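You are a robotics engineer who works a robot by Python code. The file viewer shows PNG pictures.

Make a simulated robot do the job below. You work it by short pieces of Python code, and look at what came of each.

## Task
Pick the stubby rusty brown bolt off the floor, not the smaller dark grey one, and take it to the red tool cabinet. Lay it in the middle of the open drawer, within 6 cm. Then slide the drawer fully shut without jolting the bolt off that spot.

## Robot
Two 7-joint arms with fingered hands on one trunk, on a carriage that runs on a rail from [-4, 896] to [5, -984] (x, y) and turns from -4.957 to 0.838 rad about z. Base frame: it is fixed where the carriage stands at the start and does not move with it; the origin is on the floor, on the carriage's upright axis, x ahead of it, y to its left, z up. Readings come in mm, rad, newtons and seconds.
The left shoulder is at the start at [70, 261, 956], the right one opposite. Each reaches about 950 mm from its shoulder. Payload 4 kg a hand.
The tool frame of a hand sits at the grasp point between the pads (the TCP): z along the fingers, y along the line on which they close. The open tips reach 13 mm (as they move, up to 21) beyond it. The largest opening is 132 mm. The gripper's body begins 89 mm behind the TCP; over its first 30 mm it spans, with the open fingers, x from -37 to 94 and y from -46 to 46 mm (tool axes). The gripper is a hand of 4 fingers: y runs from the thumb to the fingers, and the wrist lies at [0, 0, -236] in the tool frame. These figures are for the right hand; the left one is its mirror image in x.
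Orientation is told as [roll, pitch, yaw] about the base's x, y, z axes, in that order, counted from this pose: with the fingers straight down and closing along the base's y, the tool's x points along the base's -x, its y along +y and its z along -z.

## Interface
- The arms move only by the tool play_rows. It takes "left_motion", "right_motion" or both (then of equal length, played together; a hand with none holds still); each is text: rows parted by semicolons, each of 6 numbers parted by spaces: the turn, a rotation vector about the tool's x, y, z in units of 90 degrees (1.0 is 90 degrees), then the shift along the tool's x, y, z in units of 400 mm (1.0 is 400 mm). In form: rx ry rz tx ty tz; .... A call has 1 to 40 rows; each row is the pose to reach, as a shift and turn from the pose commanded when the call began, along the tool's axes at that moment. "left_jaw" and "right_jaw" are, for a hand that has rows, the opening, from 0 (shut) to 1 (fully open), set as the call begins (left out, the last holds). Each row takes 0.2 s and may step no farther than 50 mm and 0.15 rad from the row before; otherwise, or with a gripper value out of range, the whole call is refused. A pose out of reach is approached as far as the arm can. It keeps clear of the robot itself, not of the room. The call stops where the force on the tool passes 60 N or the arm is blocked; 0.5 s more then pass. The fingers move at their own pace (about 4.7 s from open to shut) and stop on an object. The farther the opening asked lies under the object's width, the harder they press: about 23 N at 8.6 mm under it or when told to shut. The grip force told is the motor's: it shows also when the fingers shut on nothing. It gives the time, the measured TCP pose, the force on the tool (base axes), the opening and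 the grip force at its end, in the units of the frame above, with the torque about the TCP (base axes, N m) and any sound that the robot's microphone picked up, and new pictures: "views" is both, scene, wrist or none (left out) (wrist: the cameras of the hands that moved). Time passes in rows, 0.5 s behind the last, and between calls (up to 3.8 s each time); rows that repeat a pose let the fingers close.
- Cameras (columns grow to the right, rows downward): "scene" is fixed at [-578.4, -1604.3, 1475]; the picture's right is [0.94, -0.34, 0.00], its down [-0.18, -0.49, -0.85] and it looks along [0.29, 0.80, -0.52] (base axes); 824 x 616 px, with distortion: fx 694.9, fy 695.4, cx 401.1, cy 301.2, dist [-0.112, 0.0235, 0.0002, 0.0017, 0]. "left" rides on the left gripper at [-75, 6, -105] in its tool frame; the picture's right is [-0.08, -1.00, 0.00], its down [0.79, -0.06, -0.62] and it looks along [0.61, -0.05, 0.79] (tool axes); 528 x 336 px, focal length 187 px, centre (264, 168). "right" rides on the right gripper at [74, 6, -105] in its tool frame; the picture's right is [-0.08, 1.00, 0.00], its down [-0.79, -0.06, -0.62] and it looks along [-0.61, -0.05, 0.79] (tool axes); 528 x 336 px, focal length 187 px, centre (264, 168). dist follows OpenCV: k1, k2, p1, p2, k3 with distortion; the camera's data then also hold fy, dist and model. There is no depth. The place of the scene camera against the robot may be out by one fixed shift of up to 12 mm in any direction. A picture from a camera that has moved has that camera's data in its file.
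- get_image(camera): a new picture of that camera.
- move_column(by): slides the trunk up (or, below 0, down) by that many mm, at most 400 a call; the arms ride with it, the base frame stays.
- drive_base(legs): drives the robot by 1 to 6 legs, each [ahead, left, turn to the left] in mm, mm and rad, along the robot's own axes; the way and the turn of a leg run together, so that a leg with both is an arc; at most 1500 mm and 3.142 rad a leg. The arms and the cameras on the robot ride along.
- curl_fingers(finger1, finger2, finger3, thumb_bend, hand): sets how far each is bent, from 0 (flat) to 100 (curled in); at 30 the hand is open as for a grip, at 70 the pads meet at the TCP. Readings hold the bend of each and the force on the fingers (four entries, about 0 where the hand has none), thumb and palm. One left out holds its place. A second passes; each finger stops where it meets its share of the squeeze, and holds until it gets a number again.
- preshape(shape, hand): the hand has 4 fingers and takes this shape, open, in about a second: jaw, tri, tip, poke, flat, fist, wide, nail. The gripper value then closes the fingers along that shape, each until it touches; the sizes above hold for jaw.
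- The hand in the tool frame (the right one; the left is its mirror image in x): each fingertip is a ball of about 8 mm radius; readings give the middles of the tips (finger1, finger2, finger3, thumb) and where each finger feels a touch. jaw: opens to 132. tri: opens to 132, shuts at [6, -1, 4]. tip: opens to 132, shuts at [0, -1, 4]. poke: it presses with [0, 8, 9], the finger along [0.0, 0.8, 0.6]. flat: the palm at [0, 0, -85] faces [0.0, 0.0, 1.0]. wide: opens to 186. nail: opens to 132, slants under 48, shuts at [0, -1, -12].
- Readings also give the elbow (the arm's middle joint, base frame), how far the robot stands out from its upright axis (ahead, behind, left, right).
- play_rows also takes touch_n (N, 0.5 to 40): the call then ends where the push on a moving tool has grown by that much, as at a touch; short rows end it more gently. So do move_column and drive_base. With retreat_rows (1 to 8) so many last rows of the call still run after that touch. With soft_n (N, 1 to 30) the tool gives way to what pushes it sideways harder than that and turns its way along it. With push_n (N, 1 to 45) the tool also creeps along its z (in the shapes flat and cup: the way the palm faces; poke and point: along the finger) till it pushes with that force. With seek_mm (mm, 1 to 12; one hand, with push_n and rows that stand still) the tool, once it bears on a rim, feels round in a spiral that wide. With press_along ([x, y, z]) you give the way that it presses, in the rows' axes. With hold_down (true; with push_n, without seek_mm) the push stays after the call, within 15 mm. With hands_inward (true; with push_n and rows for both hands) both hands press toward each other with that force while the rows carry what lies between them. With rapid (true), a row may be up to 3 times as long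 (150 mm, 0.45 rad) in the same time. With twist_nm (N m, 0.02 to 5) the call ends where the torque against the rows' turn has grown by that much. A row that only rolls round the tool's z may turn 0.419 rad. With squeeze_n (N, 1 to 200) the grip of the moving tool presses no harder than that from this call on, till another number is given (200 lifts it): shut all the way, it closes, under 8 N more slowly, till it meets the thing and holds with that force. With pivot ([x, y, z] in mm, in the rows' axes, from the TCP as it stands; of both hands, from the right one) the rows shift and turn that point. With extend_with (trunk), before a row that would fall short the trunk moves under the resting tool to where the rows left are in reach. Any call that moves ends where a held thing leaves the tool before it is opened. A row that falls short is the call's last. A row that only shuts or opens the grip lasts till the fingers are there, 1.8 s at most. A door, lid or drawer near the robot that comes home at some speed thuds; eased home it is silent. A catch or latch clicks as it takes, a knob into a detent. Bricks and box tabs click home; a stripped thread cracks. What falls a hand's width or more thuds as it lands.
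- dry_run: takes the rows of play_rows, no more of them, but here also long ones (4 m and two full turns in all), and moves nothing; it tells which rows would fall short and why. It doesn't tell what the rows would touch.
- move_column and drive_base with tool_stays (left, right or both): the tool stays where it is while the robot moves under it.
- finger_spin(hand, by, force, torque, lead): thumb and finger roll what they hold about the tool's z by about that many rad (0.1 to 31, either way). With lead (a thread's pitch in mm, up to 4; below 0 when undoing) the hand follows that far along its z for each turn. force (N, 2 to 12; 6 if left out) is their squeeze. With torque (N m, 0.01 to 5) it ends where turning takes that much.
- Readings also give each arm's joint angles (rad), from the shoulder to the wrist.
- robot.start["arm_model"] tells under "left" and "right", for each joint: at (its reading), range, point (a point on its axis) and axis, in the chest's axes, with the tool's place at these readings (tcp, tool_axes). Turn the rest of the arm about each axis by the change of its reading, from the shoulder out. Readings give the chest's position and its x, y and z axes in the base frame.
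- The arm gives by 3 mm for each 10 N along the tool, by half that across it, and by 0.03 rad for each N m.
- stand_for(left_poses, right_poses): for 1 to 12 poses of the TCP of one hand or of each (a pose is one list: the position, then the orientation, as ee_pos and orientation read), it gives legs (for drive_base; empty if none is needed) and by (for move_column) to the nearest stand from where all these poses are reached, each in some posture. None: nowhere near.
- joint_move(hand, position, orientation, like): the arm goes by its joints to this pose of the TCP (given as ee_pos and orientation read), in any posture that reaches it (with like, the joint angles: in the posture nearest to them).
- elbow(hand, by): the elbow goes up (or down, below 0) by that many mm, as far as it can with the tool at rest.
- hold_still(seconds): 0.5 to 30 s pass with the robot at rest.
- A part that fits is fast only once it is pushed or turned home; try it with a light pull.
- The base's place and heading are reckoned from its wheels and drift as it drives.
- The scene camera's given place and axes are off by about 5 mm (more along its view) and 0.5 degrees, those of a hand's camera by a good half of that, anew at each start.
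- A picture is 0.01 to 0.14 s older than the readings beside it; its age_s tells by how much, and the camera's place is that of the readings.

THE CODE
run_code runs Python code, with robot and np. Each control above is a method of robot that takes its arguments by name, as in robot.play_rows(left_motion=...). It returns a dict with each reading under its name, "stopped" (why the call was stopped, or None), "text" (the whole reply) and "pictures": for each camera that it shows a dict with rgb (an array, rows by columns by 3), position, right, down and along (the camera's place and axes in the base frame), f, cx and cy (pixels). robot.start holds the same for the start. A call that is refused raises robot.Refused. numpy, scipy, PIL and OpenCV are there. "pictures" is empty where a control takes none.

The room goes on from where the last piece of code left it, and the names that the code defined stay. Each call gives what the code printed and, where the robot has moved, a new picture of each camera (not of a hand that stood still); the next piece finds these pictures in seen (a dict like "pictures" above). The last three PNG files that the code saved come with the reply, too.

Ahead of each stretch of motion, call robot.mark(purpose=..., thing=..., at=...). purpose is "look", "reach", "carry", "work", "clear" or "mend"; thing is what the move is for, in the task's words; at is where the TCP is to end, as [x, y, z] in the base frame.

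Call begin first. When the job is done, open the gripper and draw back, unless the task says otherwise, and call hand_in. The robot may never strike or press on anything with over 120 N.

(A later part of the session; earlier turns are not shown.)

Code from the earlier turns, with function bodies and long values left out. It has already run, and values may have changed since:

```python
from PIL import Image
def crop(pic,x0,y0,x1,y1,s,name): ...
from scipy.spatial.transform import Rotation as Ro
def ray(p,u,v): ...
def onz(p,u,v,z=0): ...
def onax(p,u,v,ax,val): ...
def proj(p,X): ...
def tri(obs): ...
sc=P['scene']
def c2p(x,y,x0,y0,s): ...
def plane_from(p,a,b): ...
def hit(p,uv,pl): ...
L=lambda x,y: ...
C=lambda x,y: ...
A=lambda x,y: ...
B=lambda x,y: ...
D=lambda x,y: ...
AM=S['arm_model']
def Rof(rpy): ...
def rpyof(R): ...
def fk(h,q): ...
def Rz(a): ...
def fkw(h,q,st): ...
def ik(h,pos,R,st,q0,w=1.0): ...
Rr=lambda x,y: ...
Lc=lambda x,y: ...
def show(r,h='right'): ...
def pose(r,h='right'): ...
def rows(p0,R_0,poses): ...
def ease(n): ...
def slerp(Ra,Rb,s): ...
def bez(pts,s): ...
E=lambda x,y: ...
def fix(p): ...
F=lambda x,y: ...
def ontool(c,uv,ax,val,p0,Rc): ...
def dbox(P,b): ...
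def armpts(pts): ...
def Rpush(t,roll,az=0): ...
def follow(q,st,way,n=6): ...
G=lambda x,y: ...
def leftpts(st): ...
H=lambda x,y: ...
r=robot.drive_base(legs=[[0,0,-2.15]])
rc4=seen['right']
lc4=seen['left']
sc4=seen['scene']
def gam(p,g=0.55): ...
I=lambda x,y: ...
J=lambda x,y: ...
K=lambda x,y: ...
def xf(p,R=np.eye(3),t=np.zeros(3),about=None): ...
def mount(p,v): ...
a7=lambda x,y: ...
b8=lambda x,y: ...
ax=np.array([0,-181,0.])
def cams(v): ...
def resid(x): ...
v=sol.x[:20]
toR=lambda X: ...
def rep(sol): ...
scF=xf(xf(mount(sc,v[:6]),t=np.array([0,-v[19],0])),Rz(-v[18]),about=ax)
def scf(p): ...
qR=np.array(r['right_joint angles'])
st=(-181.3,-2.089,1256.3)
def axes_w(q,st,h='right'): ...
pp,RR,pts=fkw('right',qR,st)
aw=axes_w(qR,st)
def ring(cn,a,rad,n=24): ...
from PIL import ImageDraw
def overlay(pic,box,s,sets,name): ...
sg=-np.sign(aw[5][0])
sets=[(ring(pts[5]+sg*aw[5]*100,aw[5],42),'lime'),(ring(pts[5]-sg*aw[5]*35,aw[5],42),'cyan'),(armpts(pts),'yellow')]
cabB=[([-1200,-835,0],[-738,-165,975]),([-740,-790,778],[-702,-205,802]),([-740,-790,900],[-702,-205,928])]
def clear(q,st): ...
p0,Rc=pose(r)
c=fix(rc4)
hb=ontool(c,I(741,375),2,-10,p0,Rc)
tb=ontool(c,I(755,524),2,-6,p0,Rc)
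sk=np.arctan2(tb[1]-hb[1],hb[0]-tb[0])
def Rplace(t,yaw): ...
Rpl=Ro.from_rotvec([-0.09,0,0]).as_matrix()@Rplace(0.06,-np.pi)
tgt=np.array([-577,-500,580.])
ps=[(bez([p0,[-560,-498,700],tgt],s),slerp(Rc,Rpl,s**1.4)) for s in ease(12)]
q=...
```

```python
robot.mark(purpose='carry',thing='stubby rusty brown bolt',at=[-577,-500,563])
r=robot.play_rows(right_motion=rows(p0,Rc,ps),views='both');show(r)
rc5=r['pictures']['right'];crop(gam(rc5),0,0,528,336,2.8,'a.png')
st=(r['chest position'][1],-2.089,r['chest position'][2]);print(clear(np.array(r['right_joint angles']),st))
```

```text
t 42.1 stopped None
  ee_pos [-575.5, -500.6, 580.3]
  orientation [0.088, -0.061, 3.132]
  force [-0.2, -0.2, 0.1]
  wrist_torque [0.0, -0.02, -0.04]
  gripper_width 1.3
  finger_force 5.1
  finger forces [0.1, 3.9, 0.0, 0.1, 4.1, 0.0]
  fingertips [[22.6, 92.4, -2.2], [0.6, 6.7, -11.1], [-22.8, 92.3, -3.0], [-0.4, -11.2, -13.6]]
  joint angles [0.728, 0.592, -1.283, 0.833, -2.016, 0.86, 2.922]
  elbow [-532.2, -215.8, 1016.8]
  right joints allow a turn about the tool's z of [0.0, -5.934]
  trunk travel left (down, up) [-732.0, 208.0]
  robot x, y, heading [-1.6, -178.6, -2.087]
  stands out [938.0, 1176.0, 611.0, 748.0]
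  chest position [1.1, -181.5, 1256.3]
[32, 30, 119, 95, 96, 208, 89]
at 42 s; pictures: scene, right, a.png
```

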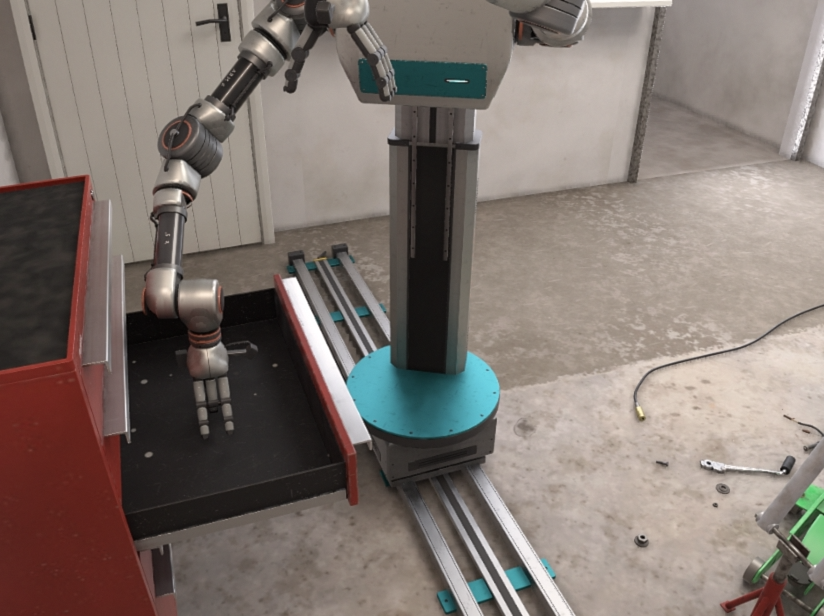

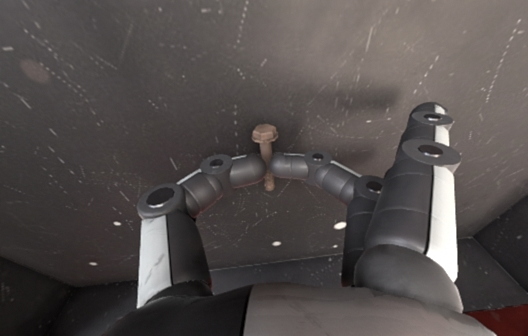

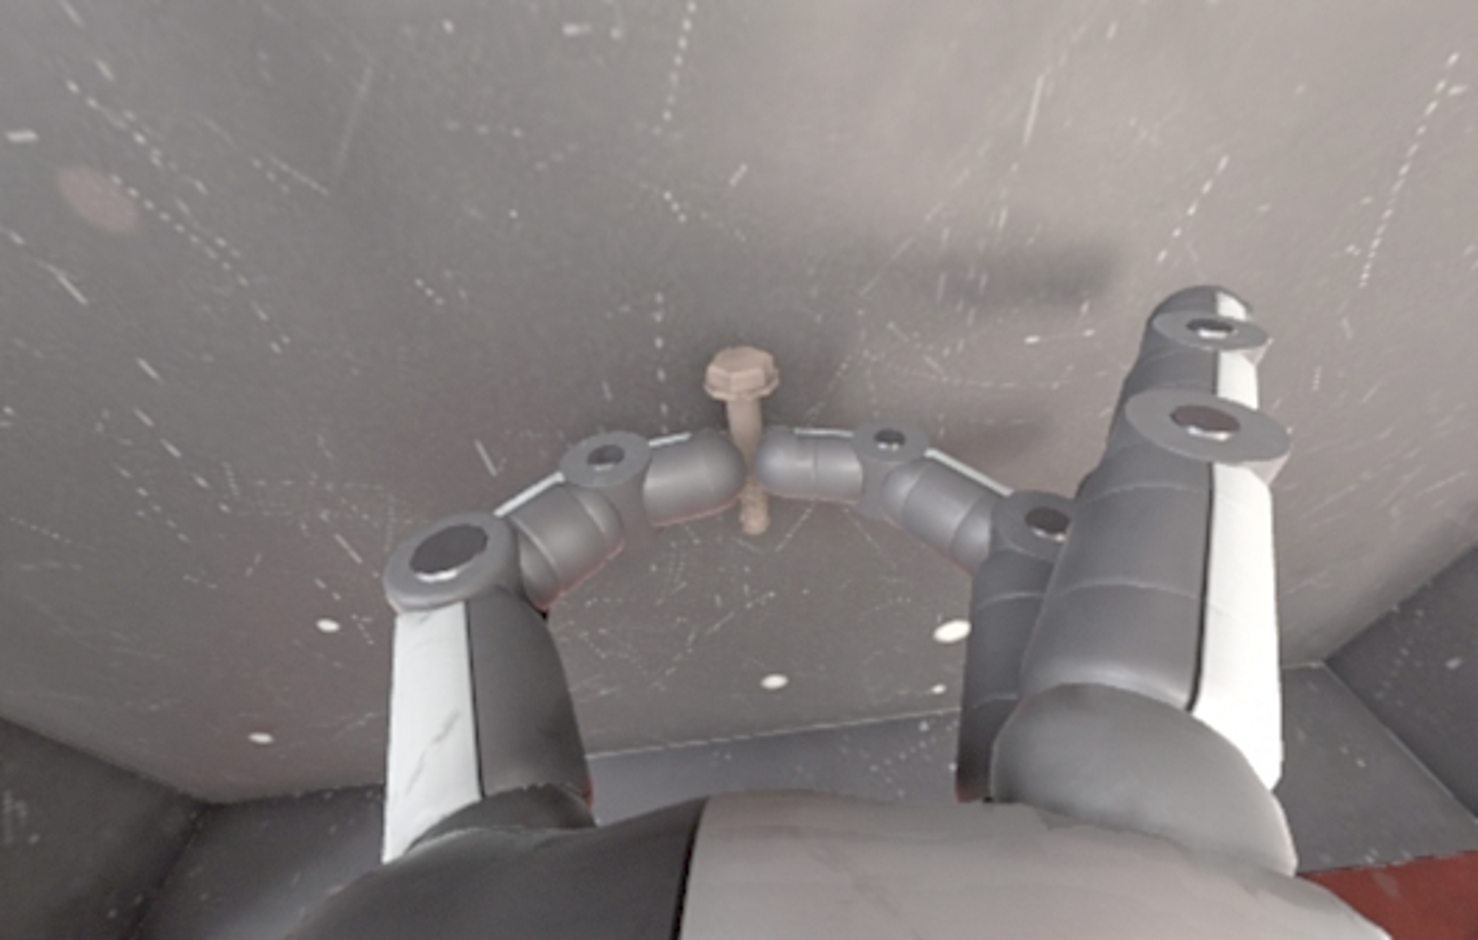

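```python
def rcal(p): return mount(fix(p),v[6:12])
c4=rcal(rc4);c5=rcal(rc5)
T=[tri([(c4,*I(*a)),(c5,*I(*b))]) for a,b in [((284,463),(207,803)),((940,605),(1322,662)),((478,363),(328,625)),((371,420),(260,738)),((555,174),(98,200)),((749,544),(937,689))]]
for t in T: print(t)
zf=np.median([t[0][2] for t in T]);print(zf)
assert 555<zf<575
p0,Rc=pose(r)
ps=[(p0-[0,0,dz],Rc) for dz in [4,8,11,13.5,15.5,17,18.5,20,21.5,23,24.5,26,27.5,29]]
r=robot.play_rows(right_motion=rows(p0,Rc,ps),touch_n=2,views='wrist');show(r)
crop(gam(r['pictures']['right']),200,100,380,220,6,'a.png')
```

```text
(array([-785.549, -202.051,  566.934]), [1.8, 1.8])
(array([-782.217, -795.291,  570.913]), [1.9, 1.9])
(array([-647.459, -347.292,  567.242]), [0.4, 0.4])
(array([-721.6  , -272.287,  567.129]), [0.2, 0.2])
(array([-513.697, -385.745,  566.866]), [0.3, 0.3])
(array([-758.979, -583.597,  568.837]), [1.2, 1.2])
567.1855274061536
t 43.9 stopped stopped in row 7 (right hand): the force on the tool changed by as much as was asked; the commanded pose now lies on the row's line, as far along as the tool got
  ee_pos [-576.6, -500.6, 566.2]
  orientation [0.088, -0.061, 3.133]
  force [0.0, 0.7, 1.0]
  wrist_torque [0.01, 0.0, 0.01]
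  gripper_width 1.4
  finger_force 5.0
  finger forces [0.0, 5.0, 0.0, 0.0, 5.1, 0.0]
  fingertips [[22.6, 92.4, -2.2], [0.6, 6.7, -11.1], [-22.8, 92.3, -3.0], [-0.4, -11.2, -13.6]]
  joint angles [0.716, 0.553, -1.272, 0.752, -2.002, 0.831, 2.873]
  elbow [-519.5, -226.0, 1011.3]
  right joints allow a turn about the tool's z of [0.175, -5.934]
  trunk travel left (down, up) [-732.0, 208.0]
  robot x, y, heading [-1.6, -178.6, -2.087]
  stands out [938.0, 1176.0, 611.0, 748.0]
  chest position [1.2, -181.5, 1256.2]
  stopped in row 7 (right hand) the force on the tool changed by as much as was asked; the commanded pose now lies on the row's line, as far along as the tool got
at 44 s; pictures: scene, right, a.png
```

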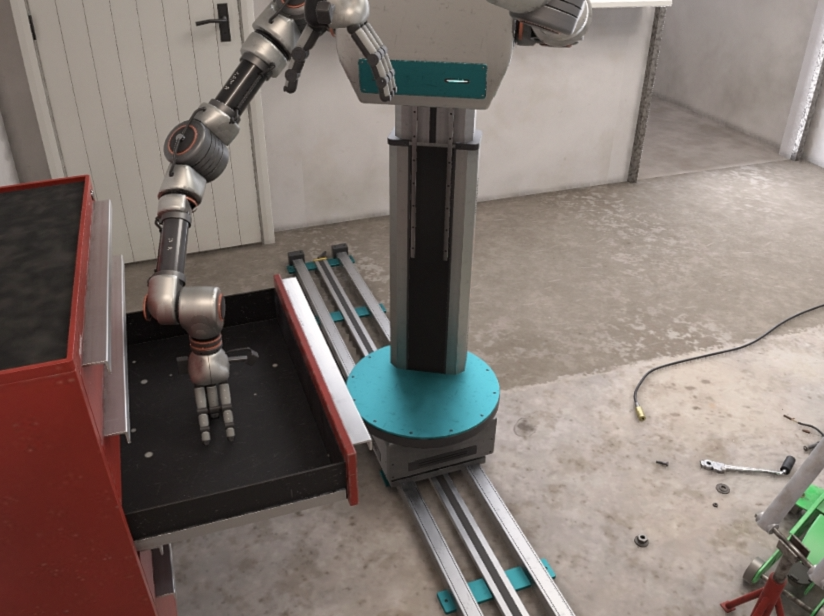

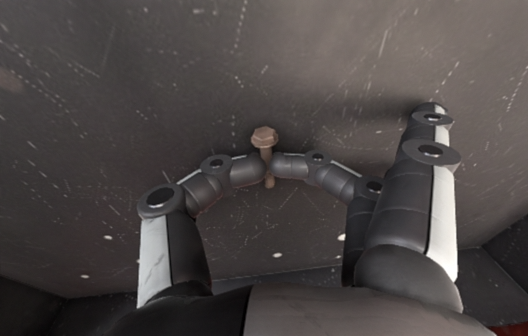

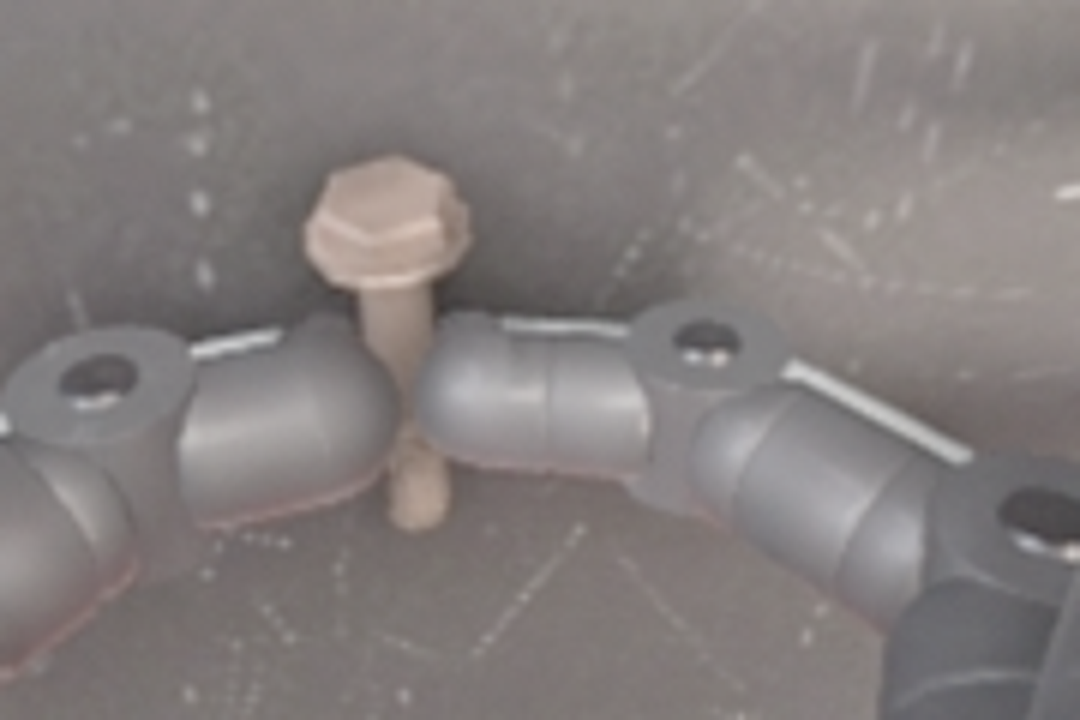

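```python
p0,Rc=pose(r)
Rq=Rpush(0.85,-np.pi/2)
Rm=slerp(Rc,Rq,0.25);tgt=np.array([-525,-500,728.])
ps=[(p0,Rc)]*4+[(p0+[0,0,3],Rc),(p0+[0,0,10],Rc),(p0+[0,0,22],Rc)]
a=p0+[0,0,22]
for s in [0.11,0.25,0.42,0.6,0.76,0.89,0.97,1.0]:
    ps.append((bez([a,a+[3,0,85],tgt],s),slerp(Rc,Rm,s)))
q=np.array(r['right_joint angles'])
for p,R in ps[4:]:
    q,e=ik('right',p,R,st,q);print(p.round(),q,round(e,1),min(clear(q,st)))
robot.mark(purpose='clear',thing='stubby rusty brown bolt',at=tgt.tolist())
r=robot.play_rows(right_motion=rows(p0,Rc,ps),right_jaw=26/132,views='both');show(r)
rc6=r['pictures']['right'];crop(gam(rc6),0,0,528,336,2.8,'a.png')
```

```text
[-577. -501.  569.] [ 0.717  0.558 -1.275  0.766 -2.006  0.835  2.884] 0.0 30
[-577. -501.  576.] [ 0.723  0.576 -1.279  0.802 -2.013  0.85   2.906] 0.0 30
[-577. -501.  588.] [ 0.734  0.604 -1.285  0.861 -2.023  0.875  2.94 ] 0.0 32
[-575. -501.  607.] [ 0.763  0.634 -1.307  0.943 -2.055  0.93   2.971] 0.0 44
[-572. -501.  629.] [ 0.799  0.665 -1.332  1.036 -2.09   1.     3.   ] 0.0 45
[-566. -500.  654.] [ 0.795  0.686 -1.271  1.143 -2.171  1.116  3.002] 0.0 53
[-557. -500.  679.] [ 0.804  0.699 -1.243  1.244 -2.227  1.225  3.002] 0.0 70
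[-546. -500.  700.] [ 0.819  0.703 -1.235  1.325 -2.263  1.315  3.002] 0.0 88
[-535. -500.  716.] [ 0.833  0.702 -1.236  1.385 -2.287  1.385  3.002] 0.0 102
[-528. -500.  725.] [ 0.842  0.698 -1.238  1.421 -2.3    1.427  3.002] 0.0 109
[-525. -500.  728.] [ 0.845  0.696 -1.239  1.433 -2.305  1.443  3.002] 0.0 111
t 48.6 stopped None
  ee_pos [-523.6, -498.3, 726.6]
  orientation [-0.134, -0.197, -2.764]
  force [0.2, 0.4, 0.0]
  wrist_torque [0.01, 0.03, -0.03]
  gripper_width 26.1
  finger_force 0.0
  finger forces [0.0, 0.1, 0.0, 0.0, 0.1, 0.0]
  fingertips [[22.8, 102.1, -12.1], [-0.3, 21.0, -10.7], [-23.5, 102.0, -11.9], [-0.3, -22.0, -12.6]]
  joint angles [0.867, 0.703, -1.279, 1.435, -2.288, 1.422, 3.019]
  elbow [-566.0, -213.5, 1064.7]
  right joints allow a turn about the tool's z of [0.0, -6.283]
  trunk travel left (down, up) [-732.0, 208.0]
  robot x, y, heading [-1.6, -178.6, -2.087]
  stands out [938.0, 1176.0, 611.0, 748.0]
  chest position [0.5, -182.3, 1255.7]
at 49 s; pictures: scene, right, a.png
```

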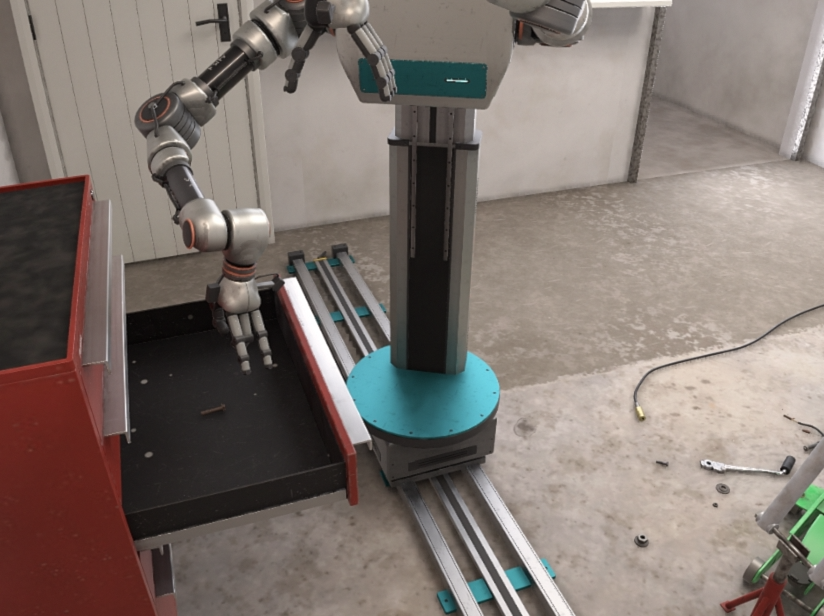

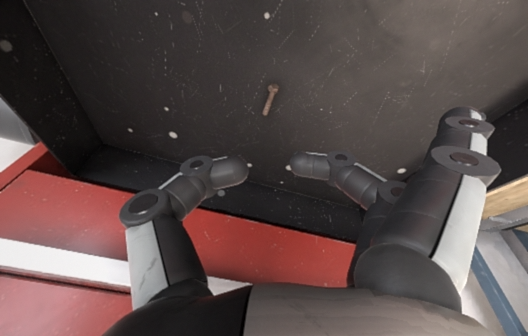

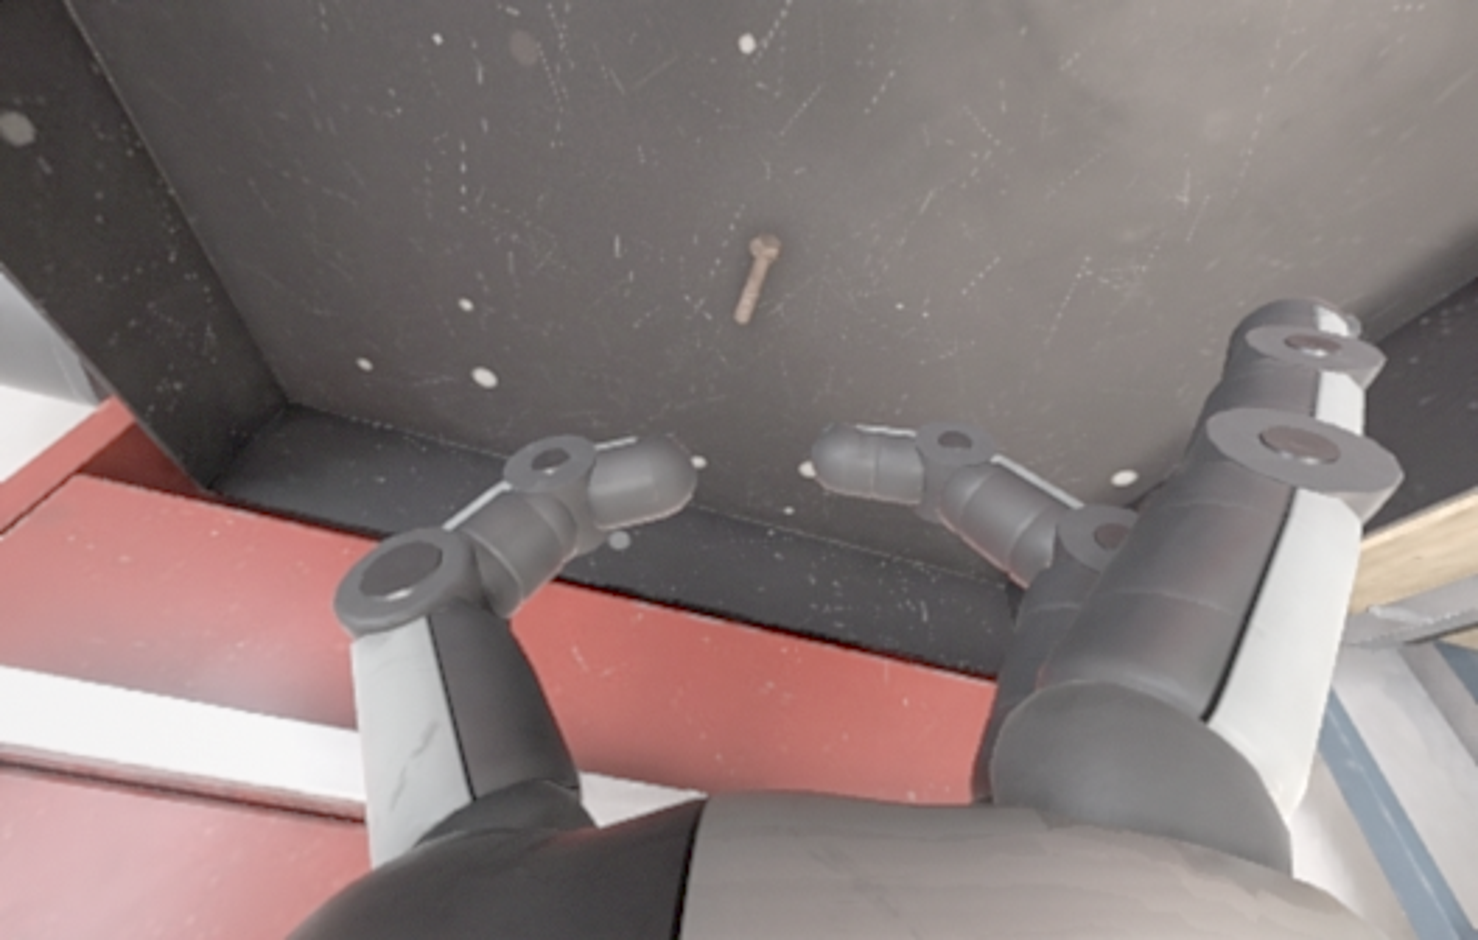

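```python
c6=rcal(rc6)
hb=onz(c6,*I(767,243),574);tb=onz(c6,*I(741,319),571);print(hb,tb,(hb+tb)/2)
print('scene',onz(scF,213,410,572))
# handle of the drawer above: lip edges from two hand views
for n,a,b in [('lip bottom',[(0,644),(388,699)],(180,693)),('lip top',[(0,708),(388,760)],(180,765)),('front bottom edge',[(100,510),(385,565)],(200,502))]:
    print(n,hit(c6,I(*b),plane_from(c4,I(*a[0]),I(*a[1]))))
for z in (670,674):
    a=onz(scF,*A(546,803),z);print('open handle',a,onz(scF,*A(206,77),z),'lip bottom',onax(scF,*A(547,852),1,a[1]))
robot.mark(purpose='reach',thing='open drawer',at=[-315,-500,660])
r=robot.preshape(shape='fist',hand='right');show(r);print(r['right_bend'])
```

```text
[-552.274 -499.269  574.   ] [-598.481 -499.208  571.   ] [-575.378 -499.238  572.5  ]
scene [-574.656 -503.18   572.   ]
lip bottom [-709.477 -314.885  773.396]
lip top [-713.689 -329.474  796.686]
front bottom edge [-739.43  -242.064  678.231]
open handle [-333.305 -783.569  670.   ] [-333.13  -202.248  670.   ] lip bottom [-333.389 -783.569  645.225]
open handle [-334.567 -787.732  674.   ] [-334.392 -209.317  674.   ] lip bottom [-334.65  -787.732  649.349]
t 50.2 stopped None
  ee_pos [-523.7, -498.5, 726.6]
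  orientation [-0.134, -0.197, -2.766]
  force [0.0, 0.4, 0.3]
  wrist_torque [-0.04, -0.01, -0.04]
  gripper_width 0.1
  finger_force 0.0
  finger forces [0.0, 0.1, 0.0, 0.1, 0.0, 0.0]
  fingertips [[23.0, -38.5, -97.9], [-0.6, -3.3, 7.4], [-22.8, -40.6, -100.2], [-0.2, -11.4, -0.3]]
  joint angles [0.867, 0.703, -1.279, 1.433, -2.288, 1.422, 3.018]
  elbow [-566.0, -213.5, 1064.7]
  trunk travel left (down, up) [-732.0, 208.0]
  robot x, y, heading [-1.6, -178.6, -2.087]
  stands out [938.0, 1176.0, 611.0, 748.0]
  chest position [0.5, -182.2, 1255.7]
[100.0, 73.0, 100.0, 39.0]
at 50 s; pictures: scene, right
```

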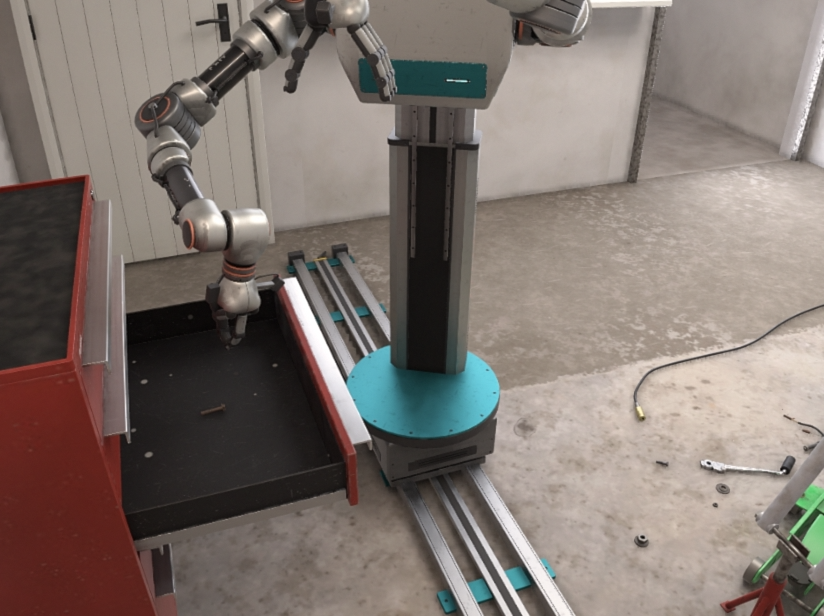

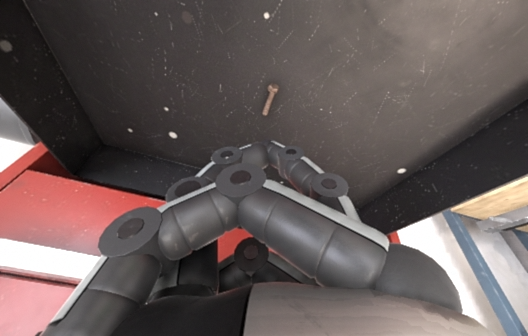

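```python
p0,Rc=pose(r);q0=np.array(r['right_joint angles'])
Rq=Rpush(0.85,-np.pi/2)
start=np.array([-300,-500,650.])
ps=[(bez([p0,[-380,-500,735],[-270,-500,750],start],s),slerp(Rc,Rq,s)) for s in ease(14)]
q=q0;LP=leftpts(st)
for p,R in ps+[(np.array([x,-500,650.]),Rq) for x in (-350,-400,-450,-500,-550,-600,-650,-700)]:
    q,e=ik('right',p,R,st,q);print(p.round(),q,round(e,1),clear(q,st),'left',np.linalg.norm(armpts(fkw('right',q,st)[2])[:,None]-LP[None],axis=2).min().round())
print(max(np.linalg.norm(np.diff([p for p,_ in ps],axis=0),axis=1)),max(Ro.from_matrix(a[1].T@b[1]).magnitude() for a,b in zip(ps,ps[1:])))
print(robot.dry_run(right_motion=rows(p0,Rc,ps+[(np.array([x,-500,650.]),Rq) for x in (-400,-500,-600,-710)]))['text'])
```

```text
[-518. -499.  727.] [ 0.821  0.686 -1.213  1.452 -2.338  1.469  3.002] 0.0 [135, 113, 114, 196, 145, 263, 159] left 316.0
[-503. -499.  728.] [ 0.815  0.659 -1.215  1.479 -2.372  1.515  3.002] 0.0 [157, 120, 115, 217, 164, 279, 176] left 310.0
[-478. -499.  729.] [ 0.814  0.616 -1.236  1.514 -2.416  1.582  3.002] 0.0 [190, 134, 118, 249, 193, 305, 204] left 302.0
[-447. -499.  731.] [ 0.827  0.555 -1.286  1.544 -2.457  1.659  3.002] 0.0 [234, 154, 126, 291, 232, 337, 240] left 299.0
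[-412. -499.  733.] [ 0.842  0.476 -1.349  1.559 -2.496  1.741  2.991] 0.0 [285, 180, 138, 338, 275, 373, 280] left 301.0
[-378. -500.  732.] [ 0.854  0.386 -1.419  1.553 -2.532  1.817  2.963] 0.0 [339, 210, 156, 387, 320, 407, 320] left 306.0
[-347. -500.  729.] [ 0.862  0.293 -1.491  1.523 -2.566  1.878  2.916] 0.0 [389, 243, 177, 433, 362, 437, 357] left 312.0
[-322. -500.  722.] [ 0.864  0.206 -1.563  1.474 -2.598  1.915  2.854] 0.0 [433, 273, 200, 472, 398, 459, 387] left 317.0
[-306. -500.  710.] [ 0.859  0.134 -1.632  1.413 -2.63   1.927  2.781] 0.0 [467, 298, 222, 501, 425, 473, 408] left 319.0
[-297. -500.  695.] [ 0.849  0.078 -1.695  1.346 -2.662  1.917  2.707] 0.0 [491, 318, 240, 521, 444, 478, 421] left 326.0
[-295. -500.  679.] [ 0.836  0.037 -1.748  1.28  -2.693  1.892  2.64 ] 0.0 [506, 331, 253, 532, 454, 478, 428] left 331.0
[-297. -500.  664.] [ 0.822  0.011 -1.789  1.223 -2.718  1.863  2.587] 0.0 [514, 340, 263, 534, 460, 475, 430] left 336.0
[-299. -500.  654.] [ 0.811 -0.004 -1.814  1.184 -2.735  1.839  2.553] 0.0 [518, 344, 269, 535, 462, 472, 430] left 339.0
[-300. -500.  650.] [ 0.808 -0.009 -1.822  1.169 -2.741  1.83   2.541] 0.0 [518, 346, 271, 535, 462, 470, 430] left 340.0
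[-350. -500.  650.] [ 0.846  0.088 -1.827  1.22  -2.734  1.782  2.518] 0.0 [467, 304, 236, 485, 413, 421, 380] left 340.0
[-400. -500.  650.] [ 0.881  0.178 -1.831  1.248 -2.73   1.721  2.487] 0.0 [416, 265, 208, 435, 363, 371, 331] left 342.0
[-450. -500.  650.] [ 0.912  0.26  -1.834  1.253 -2.728  1.649  2.449] 0.0 [365, 229, 185, 385, 314, 322, 282] left 347.0
[-500. -500.  650.] [ 0.938  0.333 -1.835  1.237 -2.726  1.567  2.404] 0.0 [313, 196, 168, 335, 265, 273, 233] left 354.0
[-550. -500.  650.] [ 0.96   0.395 -1.833  1.198 -2.724  1.476  2.352] 0.0 [261, 168, 156, 285, 216, 224, 185] left 363.0
[-600. -500.  650.] [ 0.976  0.444 -1.826  1.134 -2.719  1.376  2.292] 0.0 [209, 143, 148, 235, 168, 176, 137] left 373.0
[-650. -500.  650.] [ 0.987  0.479 -1.814  1.042 -2.709  1.266  2.223] 0.0 [157, 122, 144, 185, 121, 129, 92] left 383.0
[-700. -500.  650.] [ 0.991  0.495 -1.795  0.915 -2.692  1.144  2.141] 0.0 [106, 94, 142, 135, 78, 85, 50] left 388.0
34.676965436678216 0.1468934697152366
every row is in reach
right fingertips at the last pose, as now bent (base frame): [[-664.0, -478.0, 744.0], [-719.0, -501.0, 647.0], [-662.0, -524.0, 746.0], [-719.0, -501.0, 658.0]]
at 50 s; pictures: scene
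```

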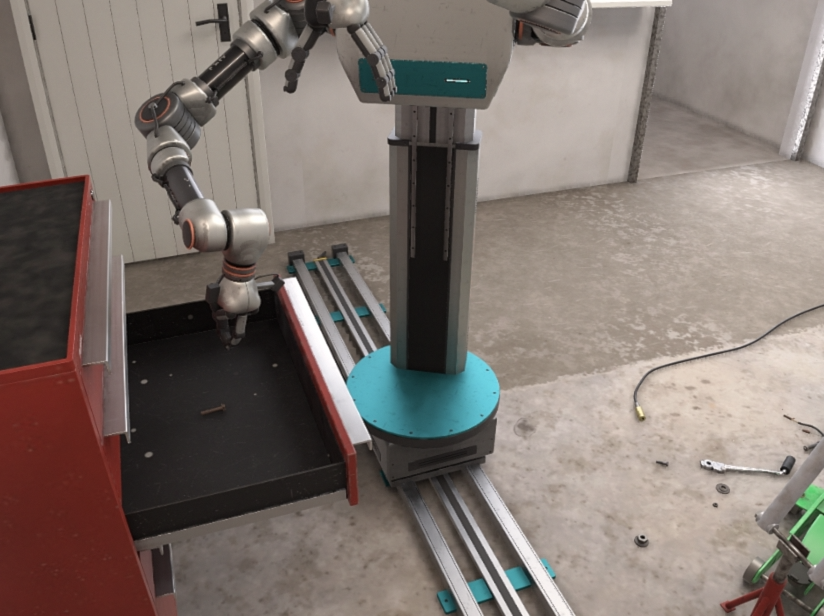

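```python
robot.mark(purpose='reach',thing='open drawer',at=start.tolist())
r=robot.curl_fingers(finger2=70,thumb_bend=70,hand='right');print(r['right_fingertips'],r['right_bend'],r['right_finger forces'])
p0,Rc=pose(r)
ps=[(bez([p0,[-380,-500,735],[-270,-500,750],start],s),slerp(Rc,Rq,s)) for s in ease(15)]
r=robot.play_rows(right_motion=rows(p0,Rc,ps),squeeze_n=200,views='both');show(r);print(r['right_bend'])
crop(gam(r['pictures']['scene'],0.7),290,260,450,420,6,'a.png')
crop(gam(r['pictures']['right'],0.7),100,60,420,300,4,'b.png')
```

```text
[[23.0, -38.5, -97.9], [0.0, -2.0, 4.1], [-23.4, -39.9, -102.4], [-0.7, -15.7, -3.9]] [100.0, 74.0, 100.0, 62.0] [0.1, 0.1, 0.0, 0.0, 0.0, 0.0]
t 54.9 stopped None
  ee_pos [-300.9, -498.0, 653.0]
  orientation [-0.844, 0.001, -1.566]
  force [-0.7, 0.3, 0.6]
  wrist_torque [-0.04, 0.02, 0.0]
  gripper_width 88.7
  finger_force 0.1
  finger forces [0.1, 0.1, 0.0, 0.0, 0.0, 0.1]
  fingertips [[23.0, -38.5, -97.9], [0.5, 10.0, 6.0], [-23.4, -39.9, -102.4], [-0.1, -2.8, -3.1]]
  joint angles [0.915, -0.052, -2.004, 1.164, -2.536, 1.763, 2.649]
  elbow [-361.6, -384.8, 1017.7]
  right joints allow a turn about the tool's z of [0.524, -5.76]
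  trunk travel left (down, up) [-732.0, 208.0]
  robot x, y, heading [-1.6, -178.6, -2.087]
  stands out [938.0, 1176.0, 611.0, 748.0]
  chest position [1.3, -180.7, 1254.7]
[100.0, 69.0, 100.0, 72.0]
at 55 s; pictures: scene, right, a.png, b.png
```

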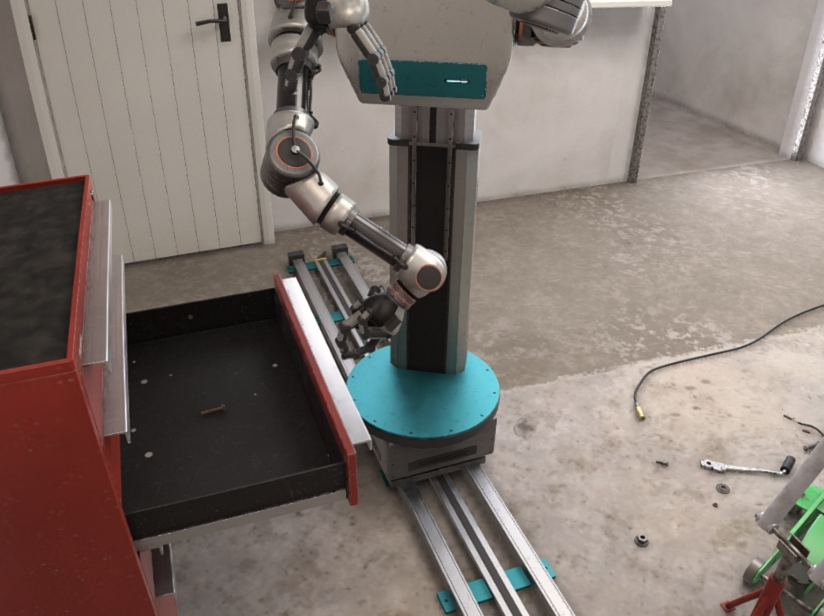

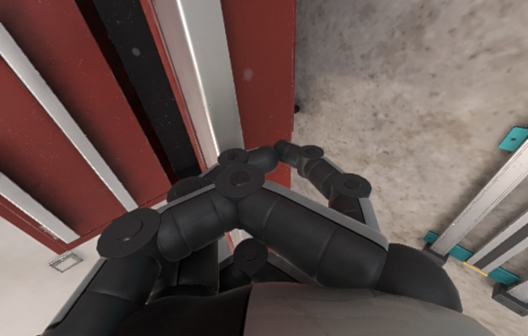

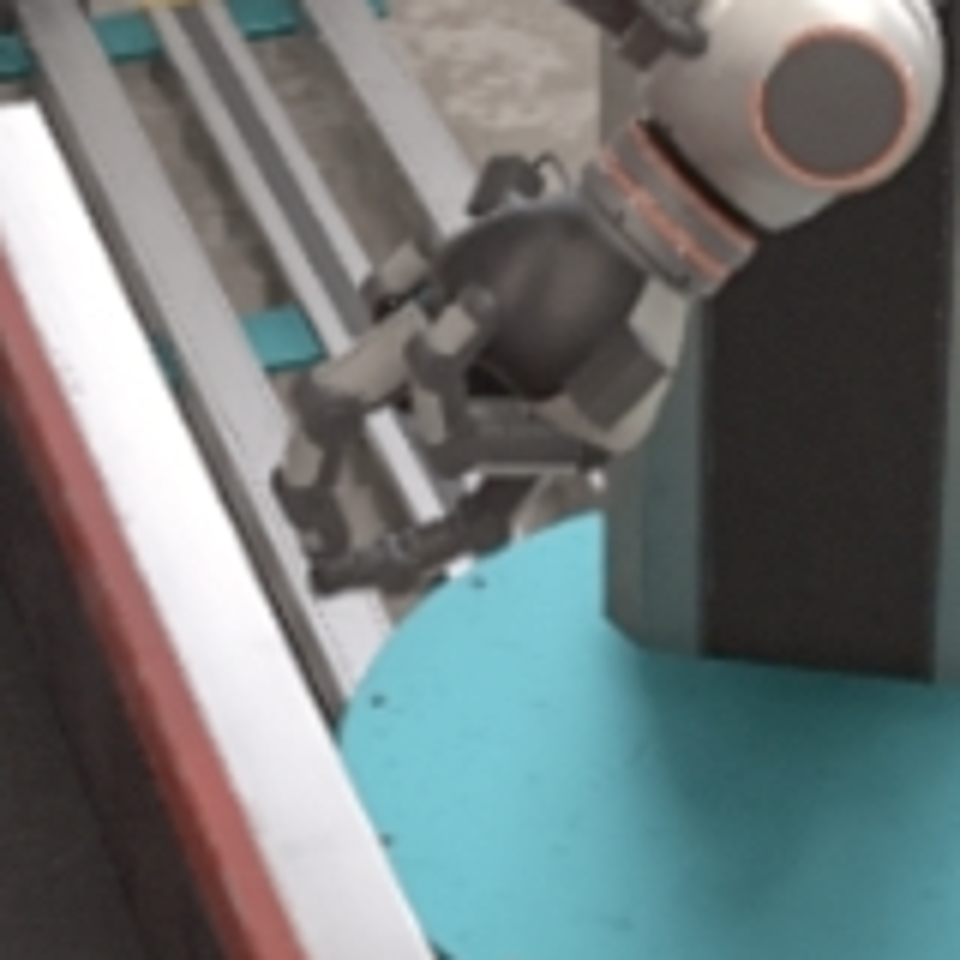

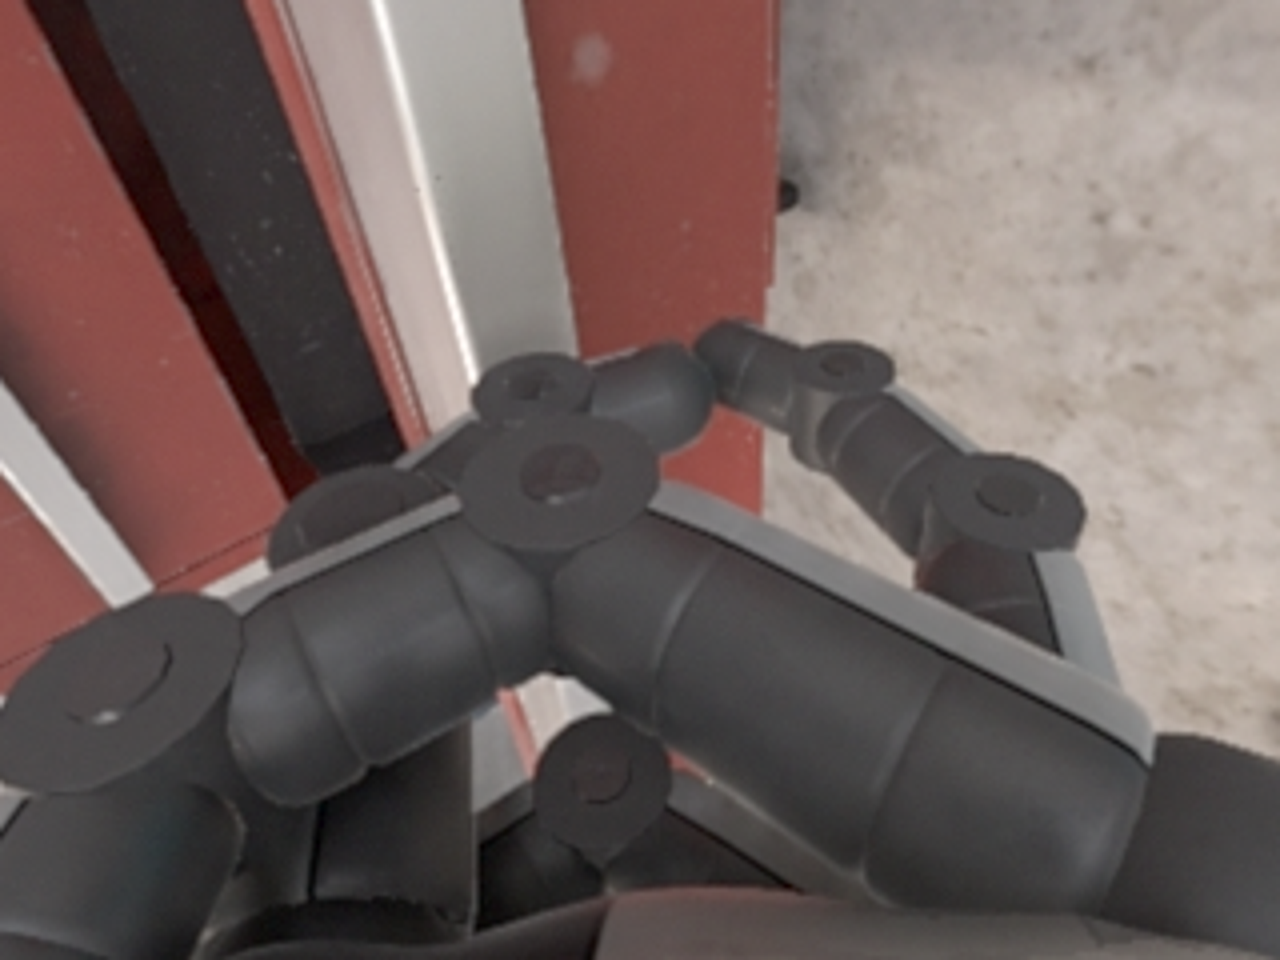

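```python
p0,Rc=pose(r);c7=rcal(r['pictures']['right']);M=lambda x,y:c2p(x,y,100,60,4)
k=ontool(c7,M(532,387),0,11,p0,Rc);kw=p0+Rc@k;print('knuckle',k,kw)
for n,uv in [('lip top',(378,0)),('lip top',(468,370)),('lip bottom',(524,0)),('lip bottom',(577,345))]:
    print(n,onax(c7,*M(*uv),0,-334))
pl=plane_from(c7,M(378,0),M(468,370));print(hit(scF,A(546,803),pl),hit(scF,A(206,77),pl))
pl=plane_from(c7,M(524,0),M(577,345));print(hit(scF,A(547,852),pl))
```

```text
knuckle [ 11.    -19.356 -17.093] [-301.041 -487.026  678.834]
lip top [-334.    -440.589  672.106]
lip top [-334.    -501.287  673.979]
lip bottom [-334.    -444.275  648.519]
lip bottom [-334.    -507.434  649.297]
[-337.015 -795.806  681.759] [-331.709 -194.295  665.5  ]
[-335.423 -790.281  651.874]
at 55 s; pictures: none, as the robot has not moved
```

```python
steps=[3,5,5,4,3,3,3,4,5,6,7,8,9,9,9,9,9,9,9,8,7,5,4,2,1]
xs=p0[0]-np.cumsum(steps);print(xs[-1])
ps=[(np.array([x,-499,p0[2]+(646-p0[2])*min(1,(i+1)/4)]),Rc) for i,x in enumerate(xs)]
robot.mark(purpose='work',thing='open drawer',at=[-696,-499,646])
r=robot.play_rows(right_motion=rows(p0,Rc,ps),views='both');show(r)
sc8=r['pictures']['scene'];crop(gam(sc8,0.7),100,280,340,540,4,'a.png')
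```

```text
-446.9
t 60.2 stopped None
  ee_pos [-445.1, -500.7, 645.1]
  orientation [-0.846, 0.001, -1.565]
  force [4.4, -0.4, 1.0]
  wrist_torque [0.02, 0.11, 0.0]
  gripper_width 88.4
  finger_force 1.7
  finger forces [0.1, 0.0, 0.1, 0.0, 3.7, 0.0]
  fingertips [[23.0, -38.5, -97.9], [0.3, 7.6, 5.4], [-23.4, -39.9, -102.4], [-0.1, -12.2, -0.2]]
  joint angles [1.005, 0.197, -2.028, 1.218, -2.564, 1.576, 2.553]
  elbow [-450.9, -356.8, 1044.3]
  right joints allow a turn about the tool's z of [0.524, -5.76]
  trunk travel left (down, up) [-732.0, 208.0]
  robot x, y, heading [-1.6, -178.6, -2.087]
  stands out [938.0, 1176.0, 611.0, 748.0]
  chest position [1.0, -181.2, 1254.7]
at 60 s; pictures: scene, right, a.png
```

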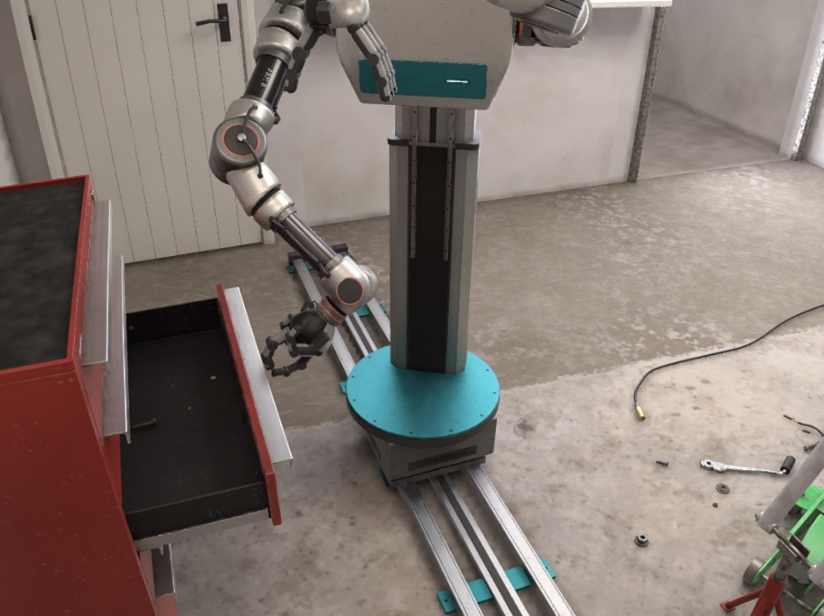

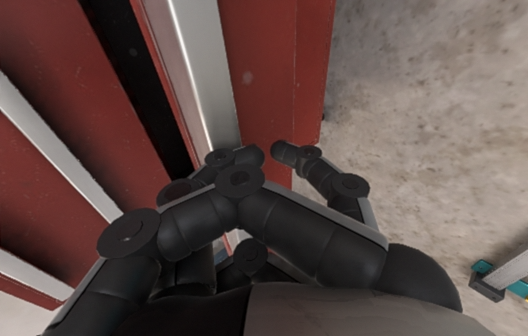

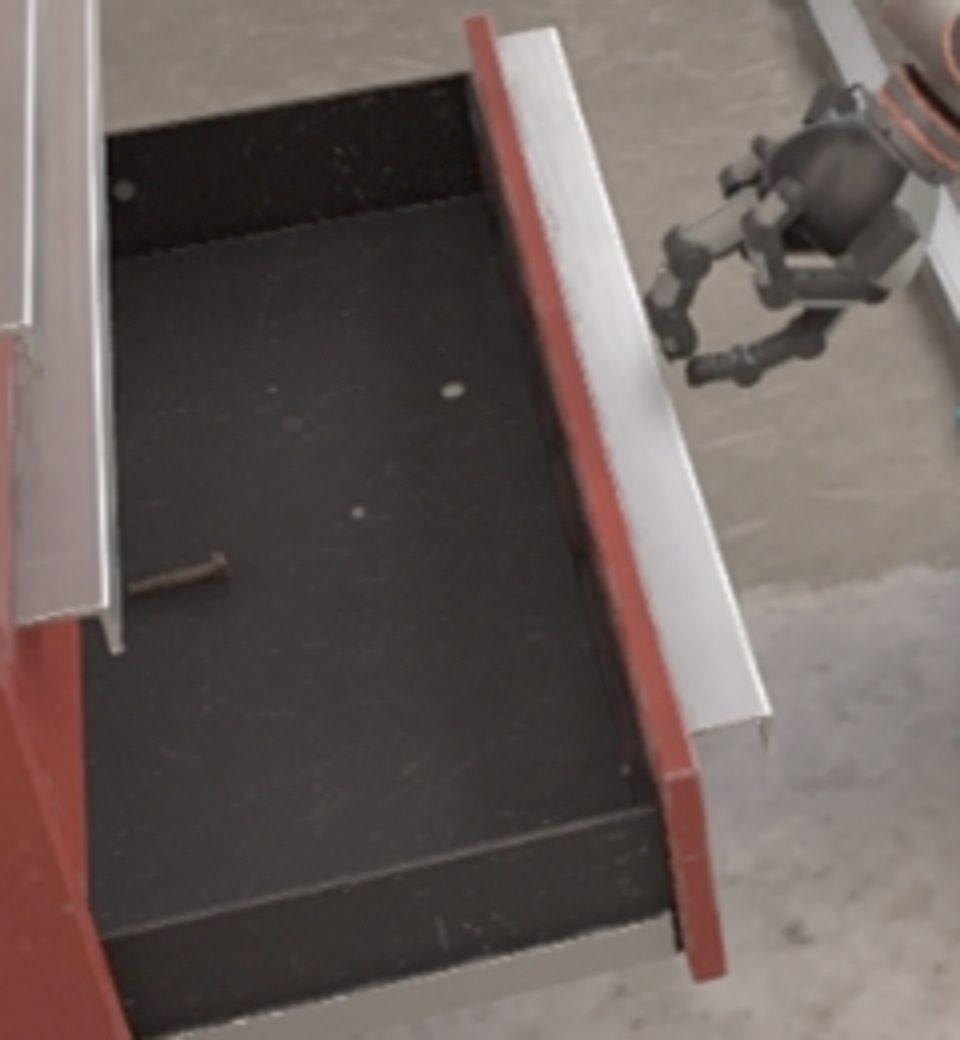

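```python
N=lambda x,y:c2p(x,y,100,280,4)
s1a=onz(scF,*C(612,562),567);s1b=onz(scF,*N(358,513),567);print('drawer moved',s1b-s1a)
print('bolt head now',onz(scF,*N(221,565),574)-(s1b-s1a))
hn=onz(scF,*N(770,712),673);print('handle',hn,'tcp offset',r['right_ee_pos'][0]-hn[0])
print('shut handles',onax(scF,*B(265,1087),1,hn[1]),onax(scF,*B(188,803),1,hn[1]),onax(scF,*D(505,978),1,hn[1]))
```

```text
drawer moved [-133.533   -2.017    0.   ]
bolt head now [-554.585 -499.751  574.   ]
handle [-468.877 -789.04   673.   ] tcp offset 23.7773009660728
shut handles [-704.634 -789.04   796.753] [-704.352 -789.04   923.36 ] [-703.465 -789.04   419.009]
at 60 s; pictures: none, as the robot has not moved
```

```python
p0,Rc=pose(r)
steps=[2,3,4]+[12.5]*16+[4,4,3,3]+[2]*17;print(len(steps),sum(steps))
ps=[(p0-[d,0,0],Rc) for d in np.cumsum(steps)]
robot.mark(purpose='work',thing='open drawer',at=[-690,-500,645])
r=robot.play_rows(right_motion=rows(p0,Rc,ps),touch_n=12,views='both');show(r)
print(r['text'][:300],r['text'][-300:])
sc9=r['pictures']['scene'];crop(gam(sc9,0.7),60,240,260,616,3.2,'a.png')
```

```text
40 257.0
t 72.3 stopped stopped in row 34 (right hand): the force on the tool changed by as much as was asked; the commanded pose now lies on the row's line, as far along as the tool got
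  ee_pos [-683.9, -500.2, 644.5]
  orientation [-0.848, -0.002, -1.567]
  force [3.9, -0.4, 0.6]
  wrist_torque [0.02, 0.13, 0.03]
  gripper_width 85.0
  finger_force 2.3
  finger forces [0.1, 0.1, 0.0, 0.0, 3.9, 0.0]
  fingertips [[23.0, -38.5, -97.9], [0.3, 7.6, 5.4], [-23.4, -39.9, -102.4], [0.1, -12.8, -5.6]]
  joint angles [1.065, 0.443, -2.011, 0.922, -2.564, 1.122, 2.248]
  elbow [-528.2, -307.5, 1074.4]
  right joints allow a turn about the tool's z of [0.873, -5.411]
  trunk travel left (down, up) [-732.0, 208.0]
  robot x, y, heading [-1.6, -178.6, -2.087]
  stands out [938.0, 1176.0, 611.0, 748.0]
  chest position [1.5, -181.0, 1255.1]
  heard click
  stopped in row 34 (right hand) the force on the tool changed by as much as was asked; the commanded pose now lies on the row's line, as far along as the tool got
time: 72.3
left_ee_pos: [-316.8, -610.1, 1213.3]
left_orientation: [0.001, 0.001, -2.09]
left_force: [-1.3, -0.4, -0.3]
left_wrist_torque: [-0.02, -0.03, 0.02]
left_gripper_width: 131.8
left_finger_force: 0.0
left_shape: jaw
left_bend: [30.0, 30.0, 30.0, 30.0]
left_finger forces: [0.0, 0.0, 0.0, 0.1 st position: [1.5, -181.0, 1255.1]
chest axes: [[-0.495, -0.8689, 0.0006], [0.8689, -0.495, -0.0007], [0.0009, 0.0001, 1.0]]
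heard: click
stopped in row 34 (right hand): the force on the tool changed by as much as was asked; the commanded pose now lies on the row's line, as far along as the tool got
at 72 s; pictures: scene, right, a.png
```

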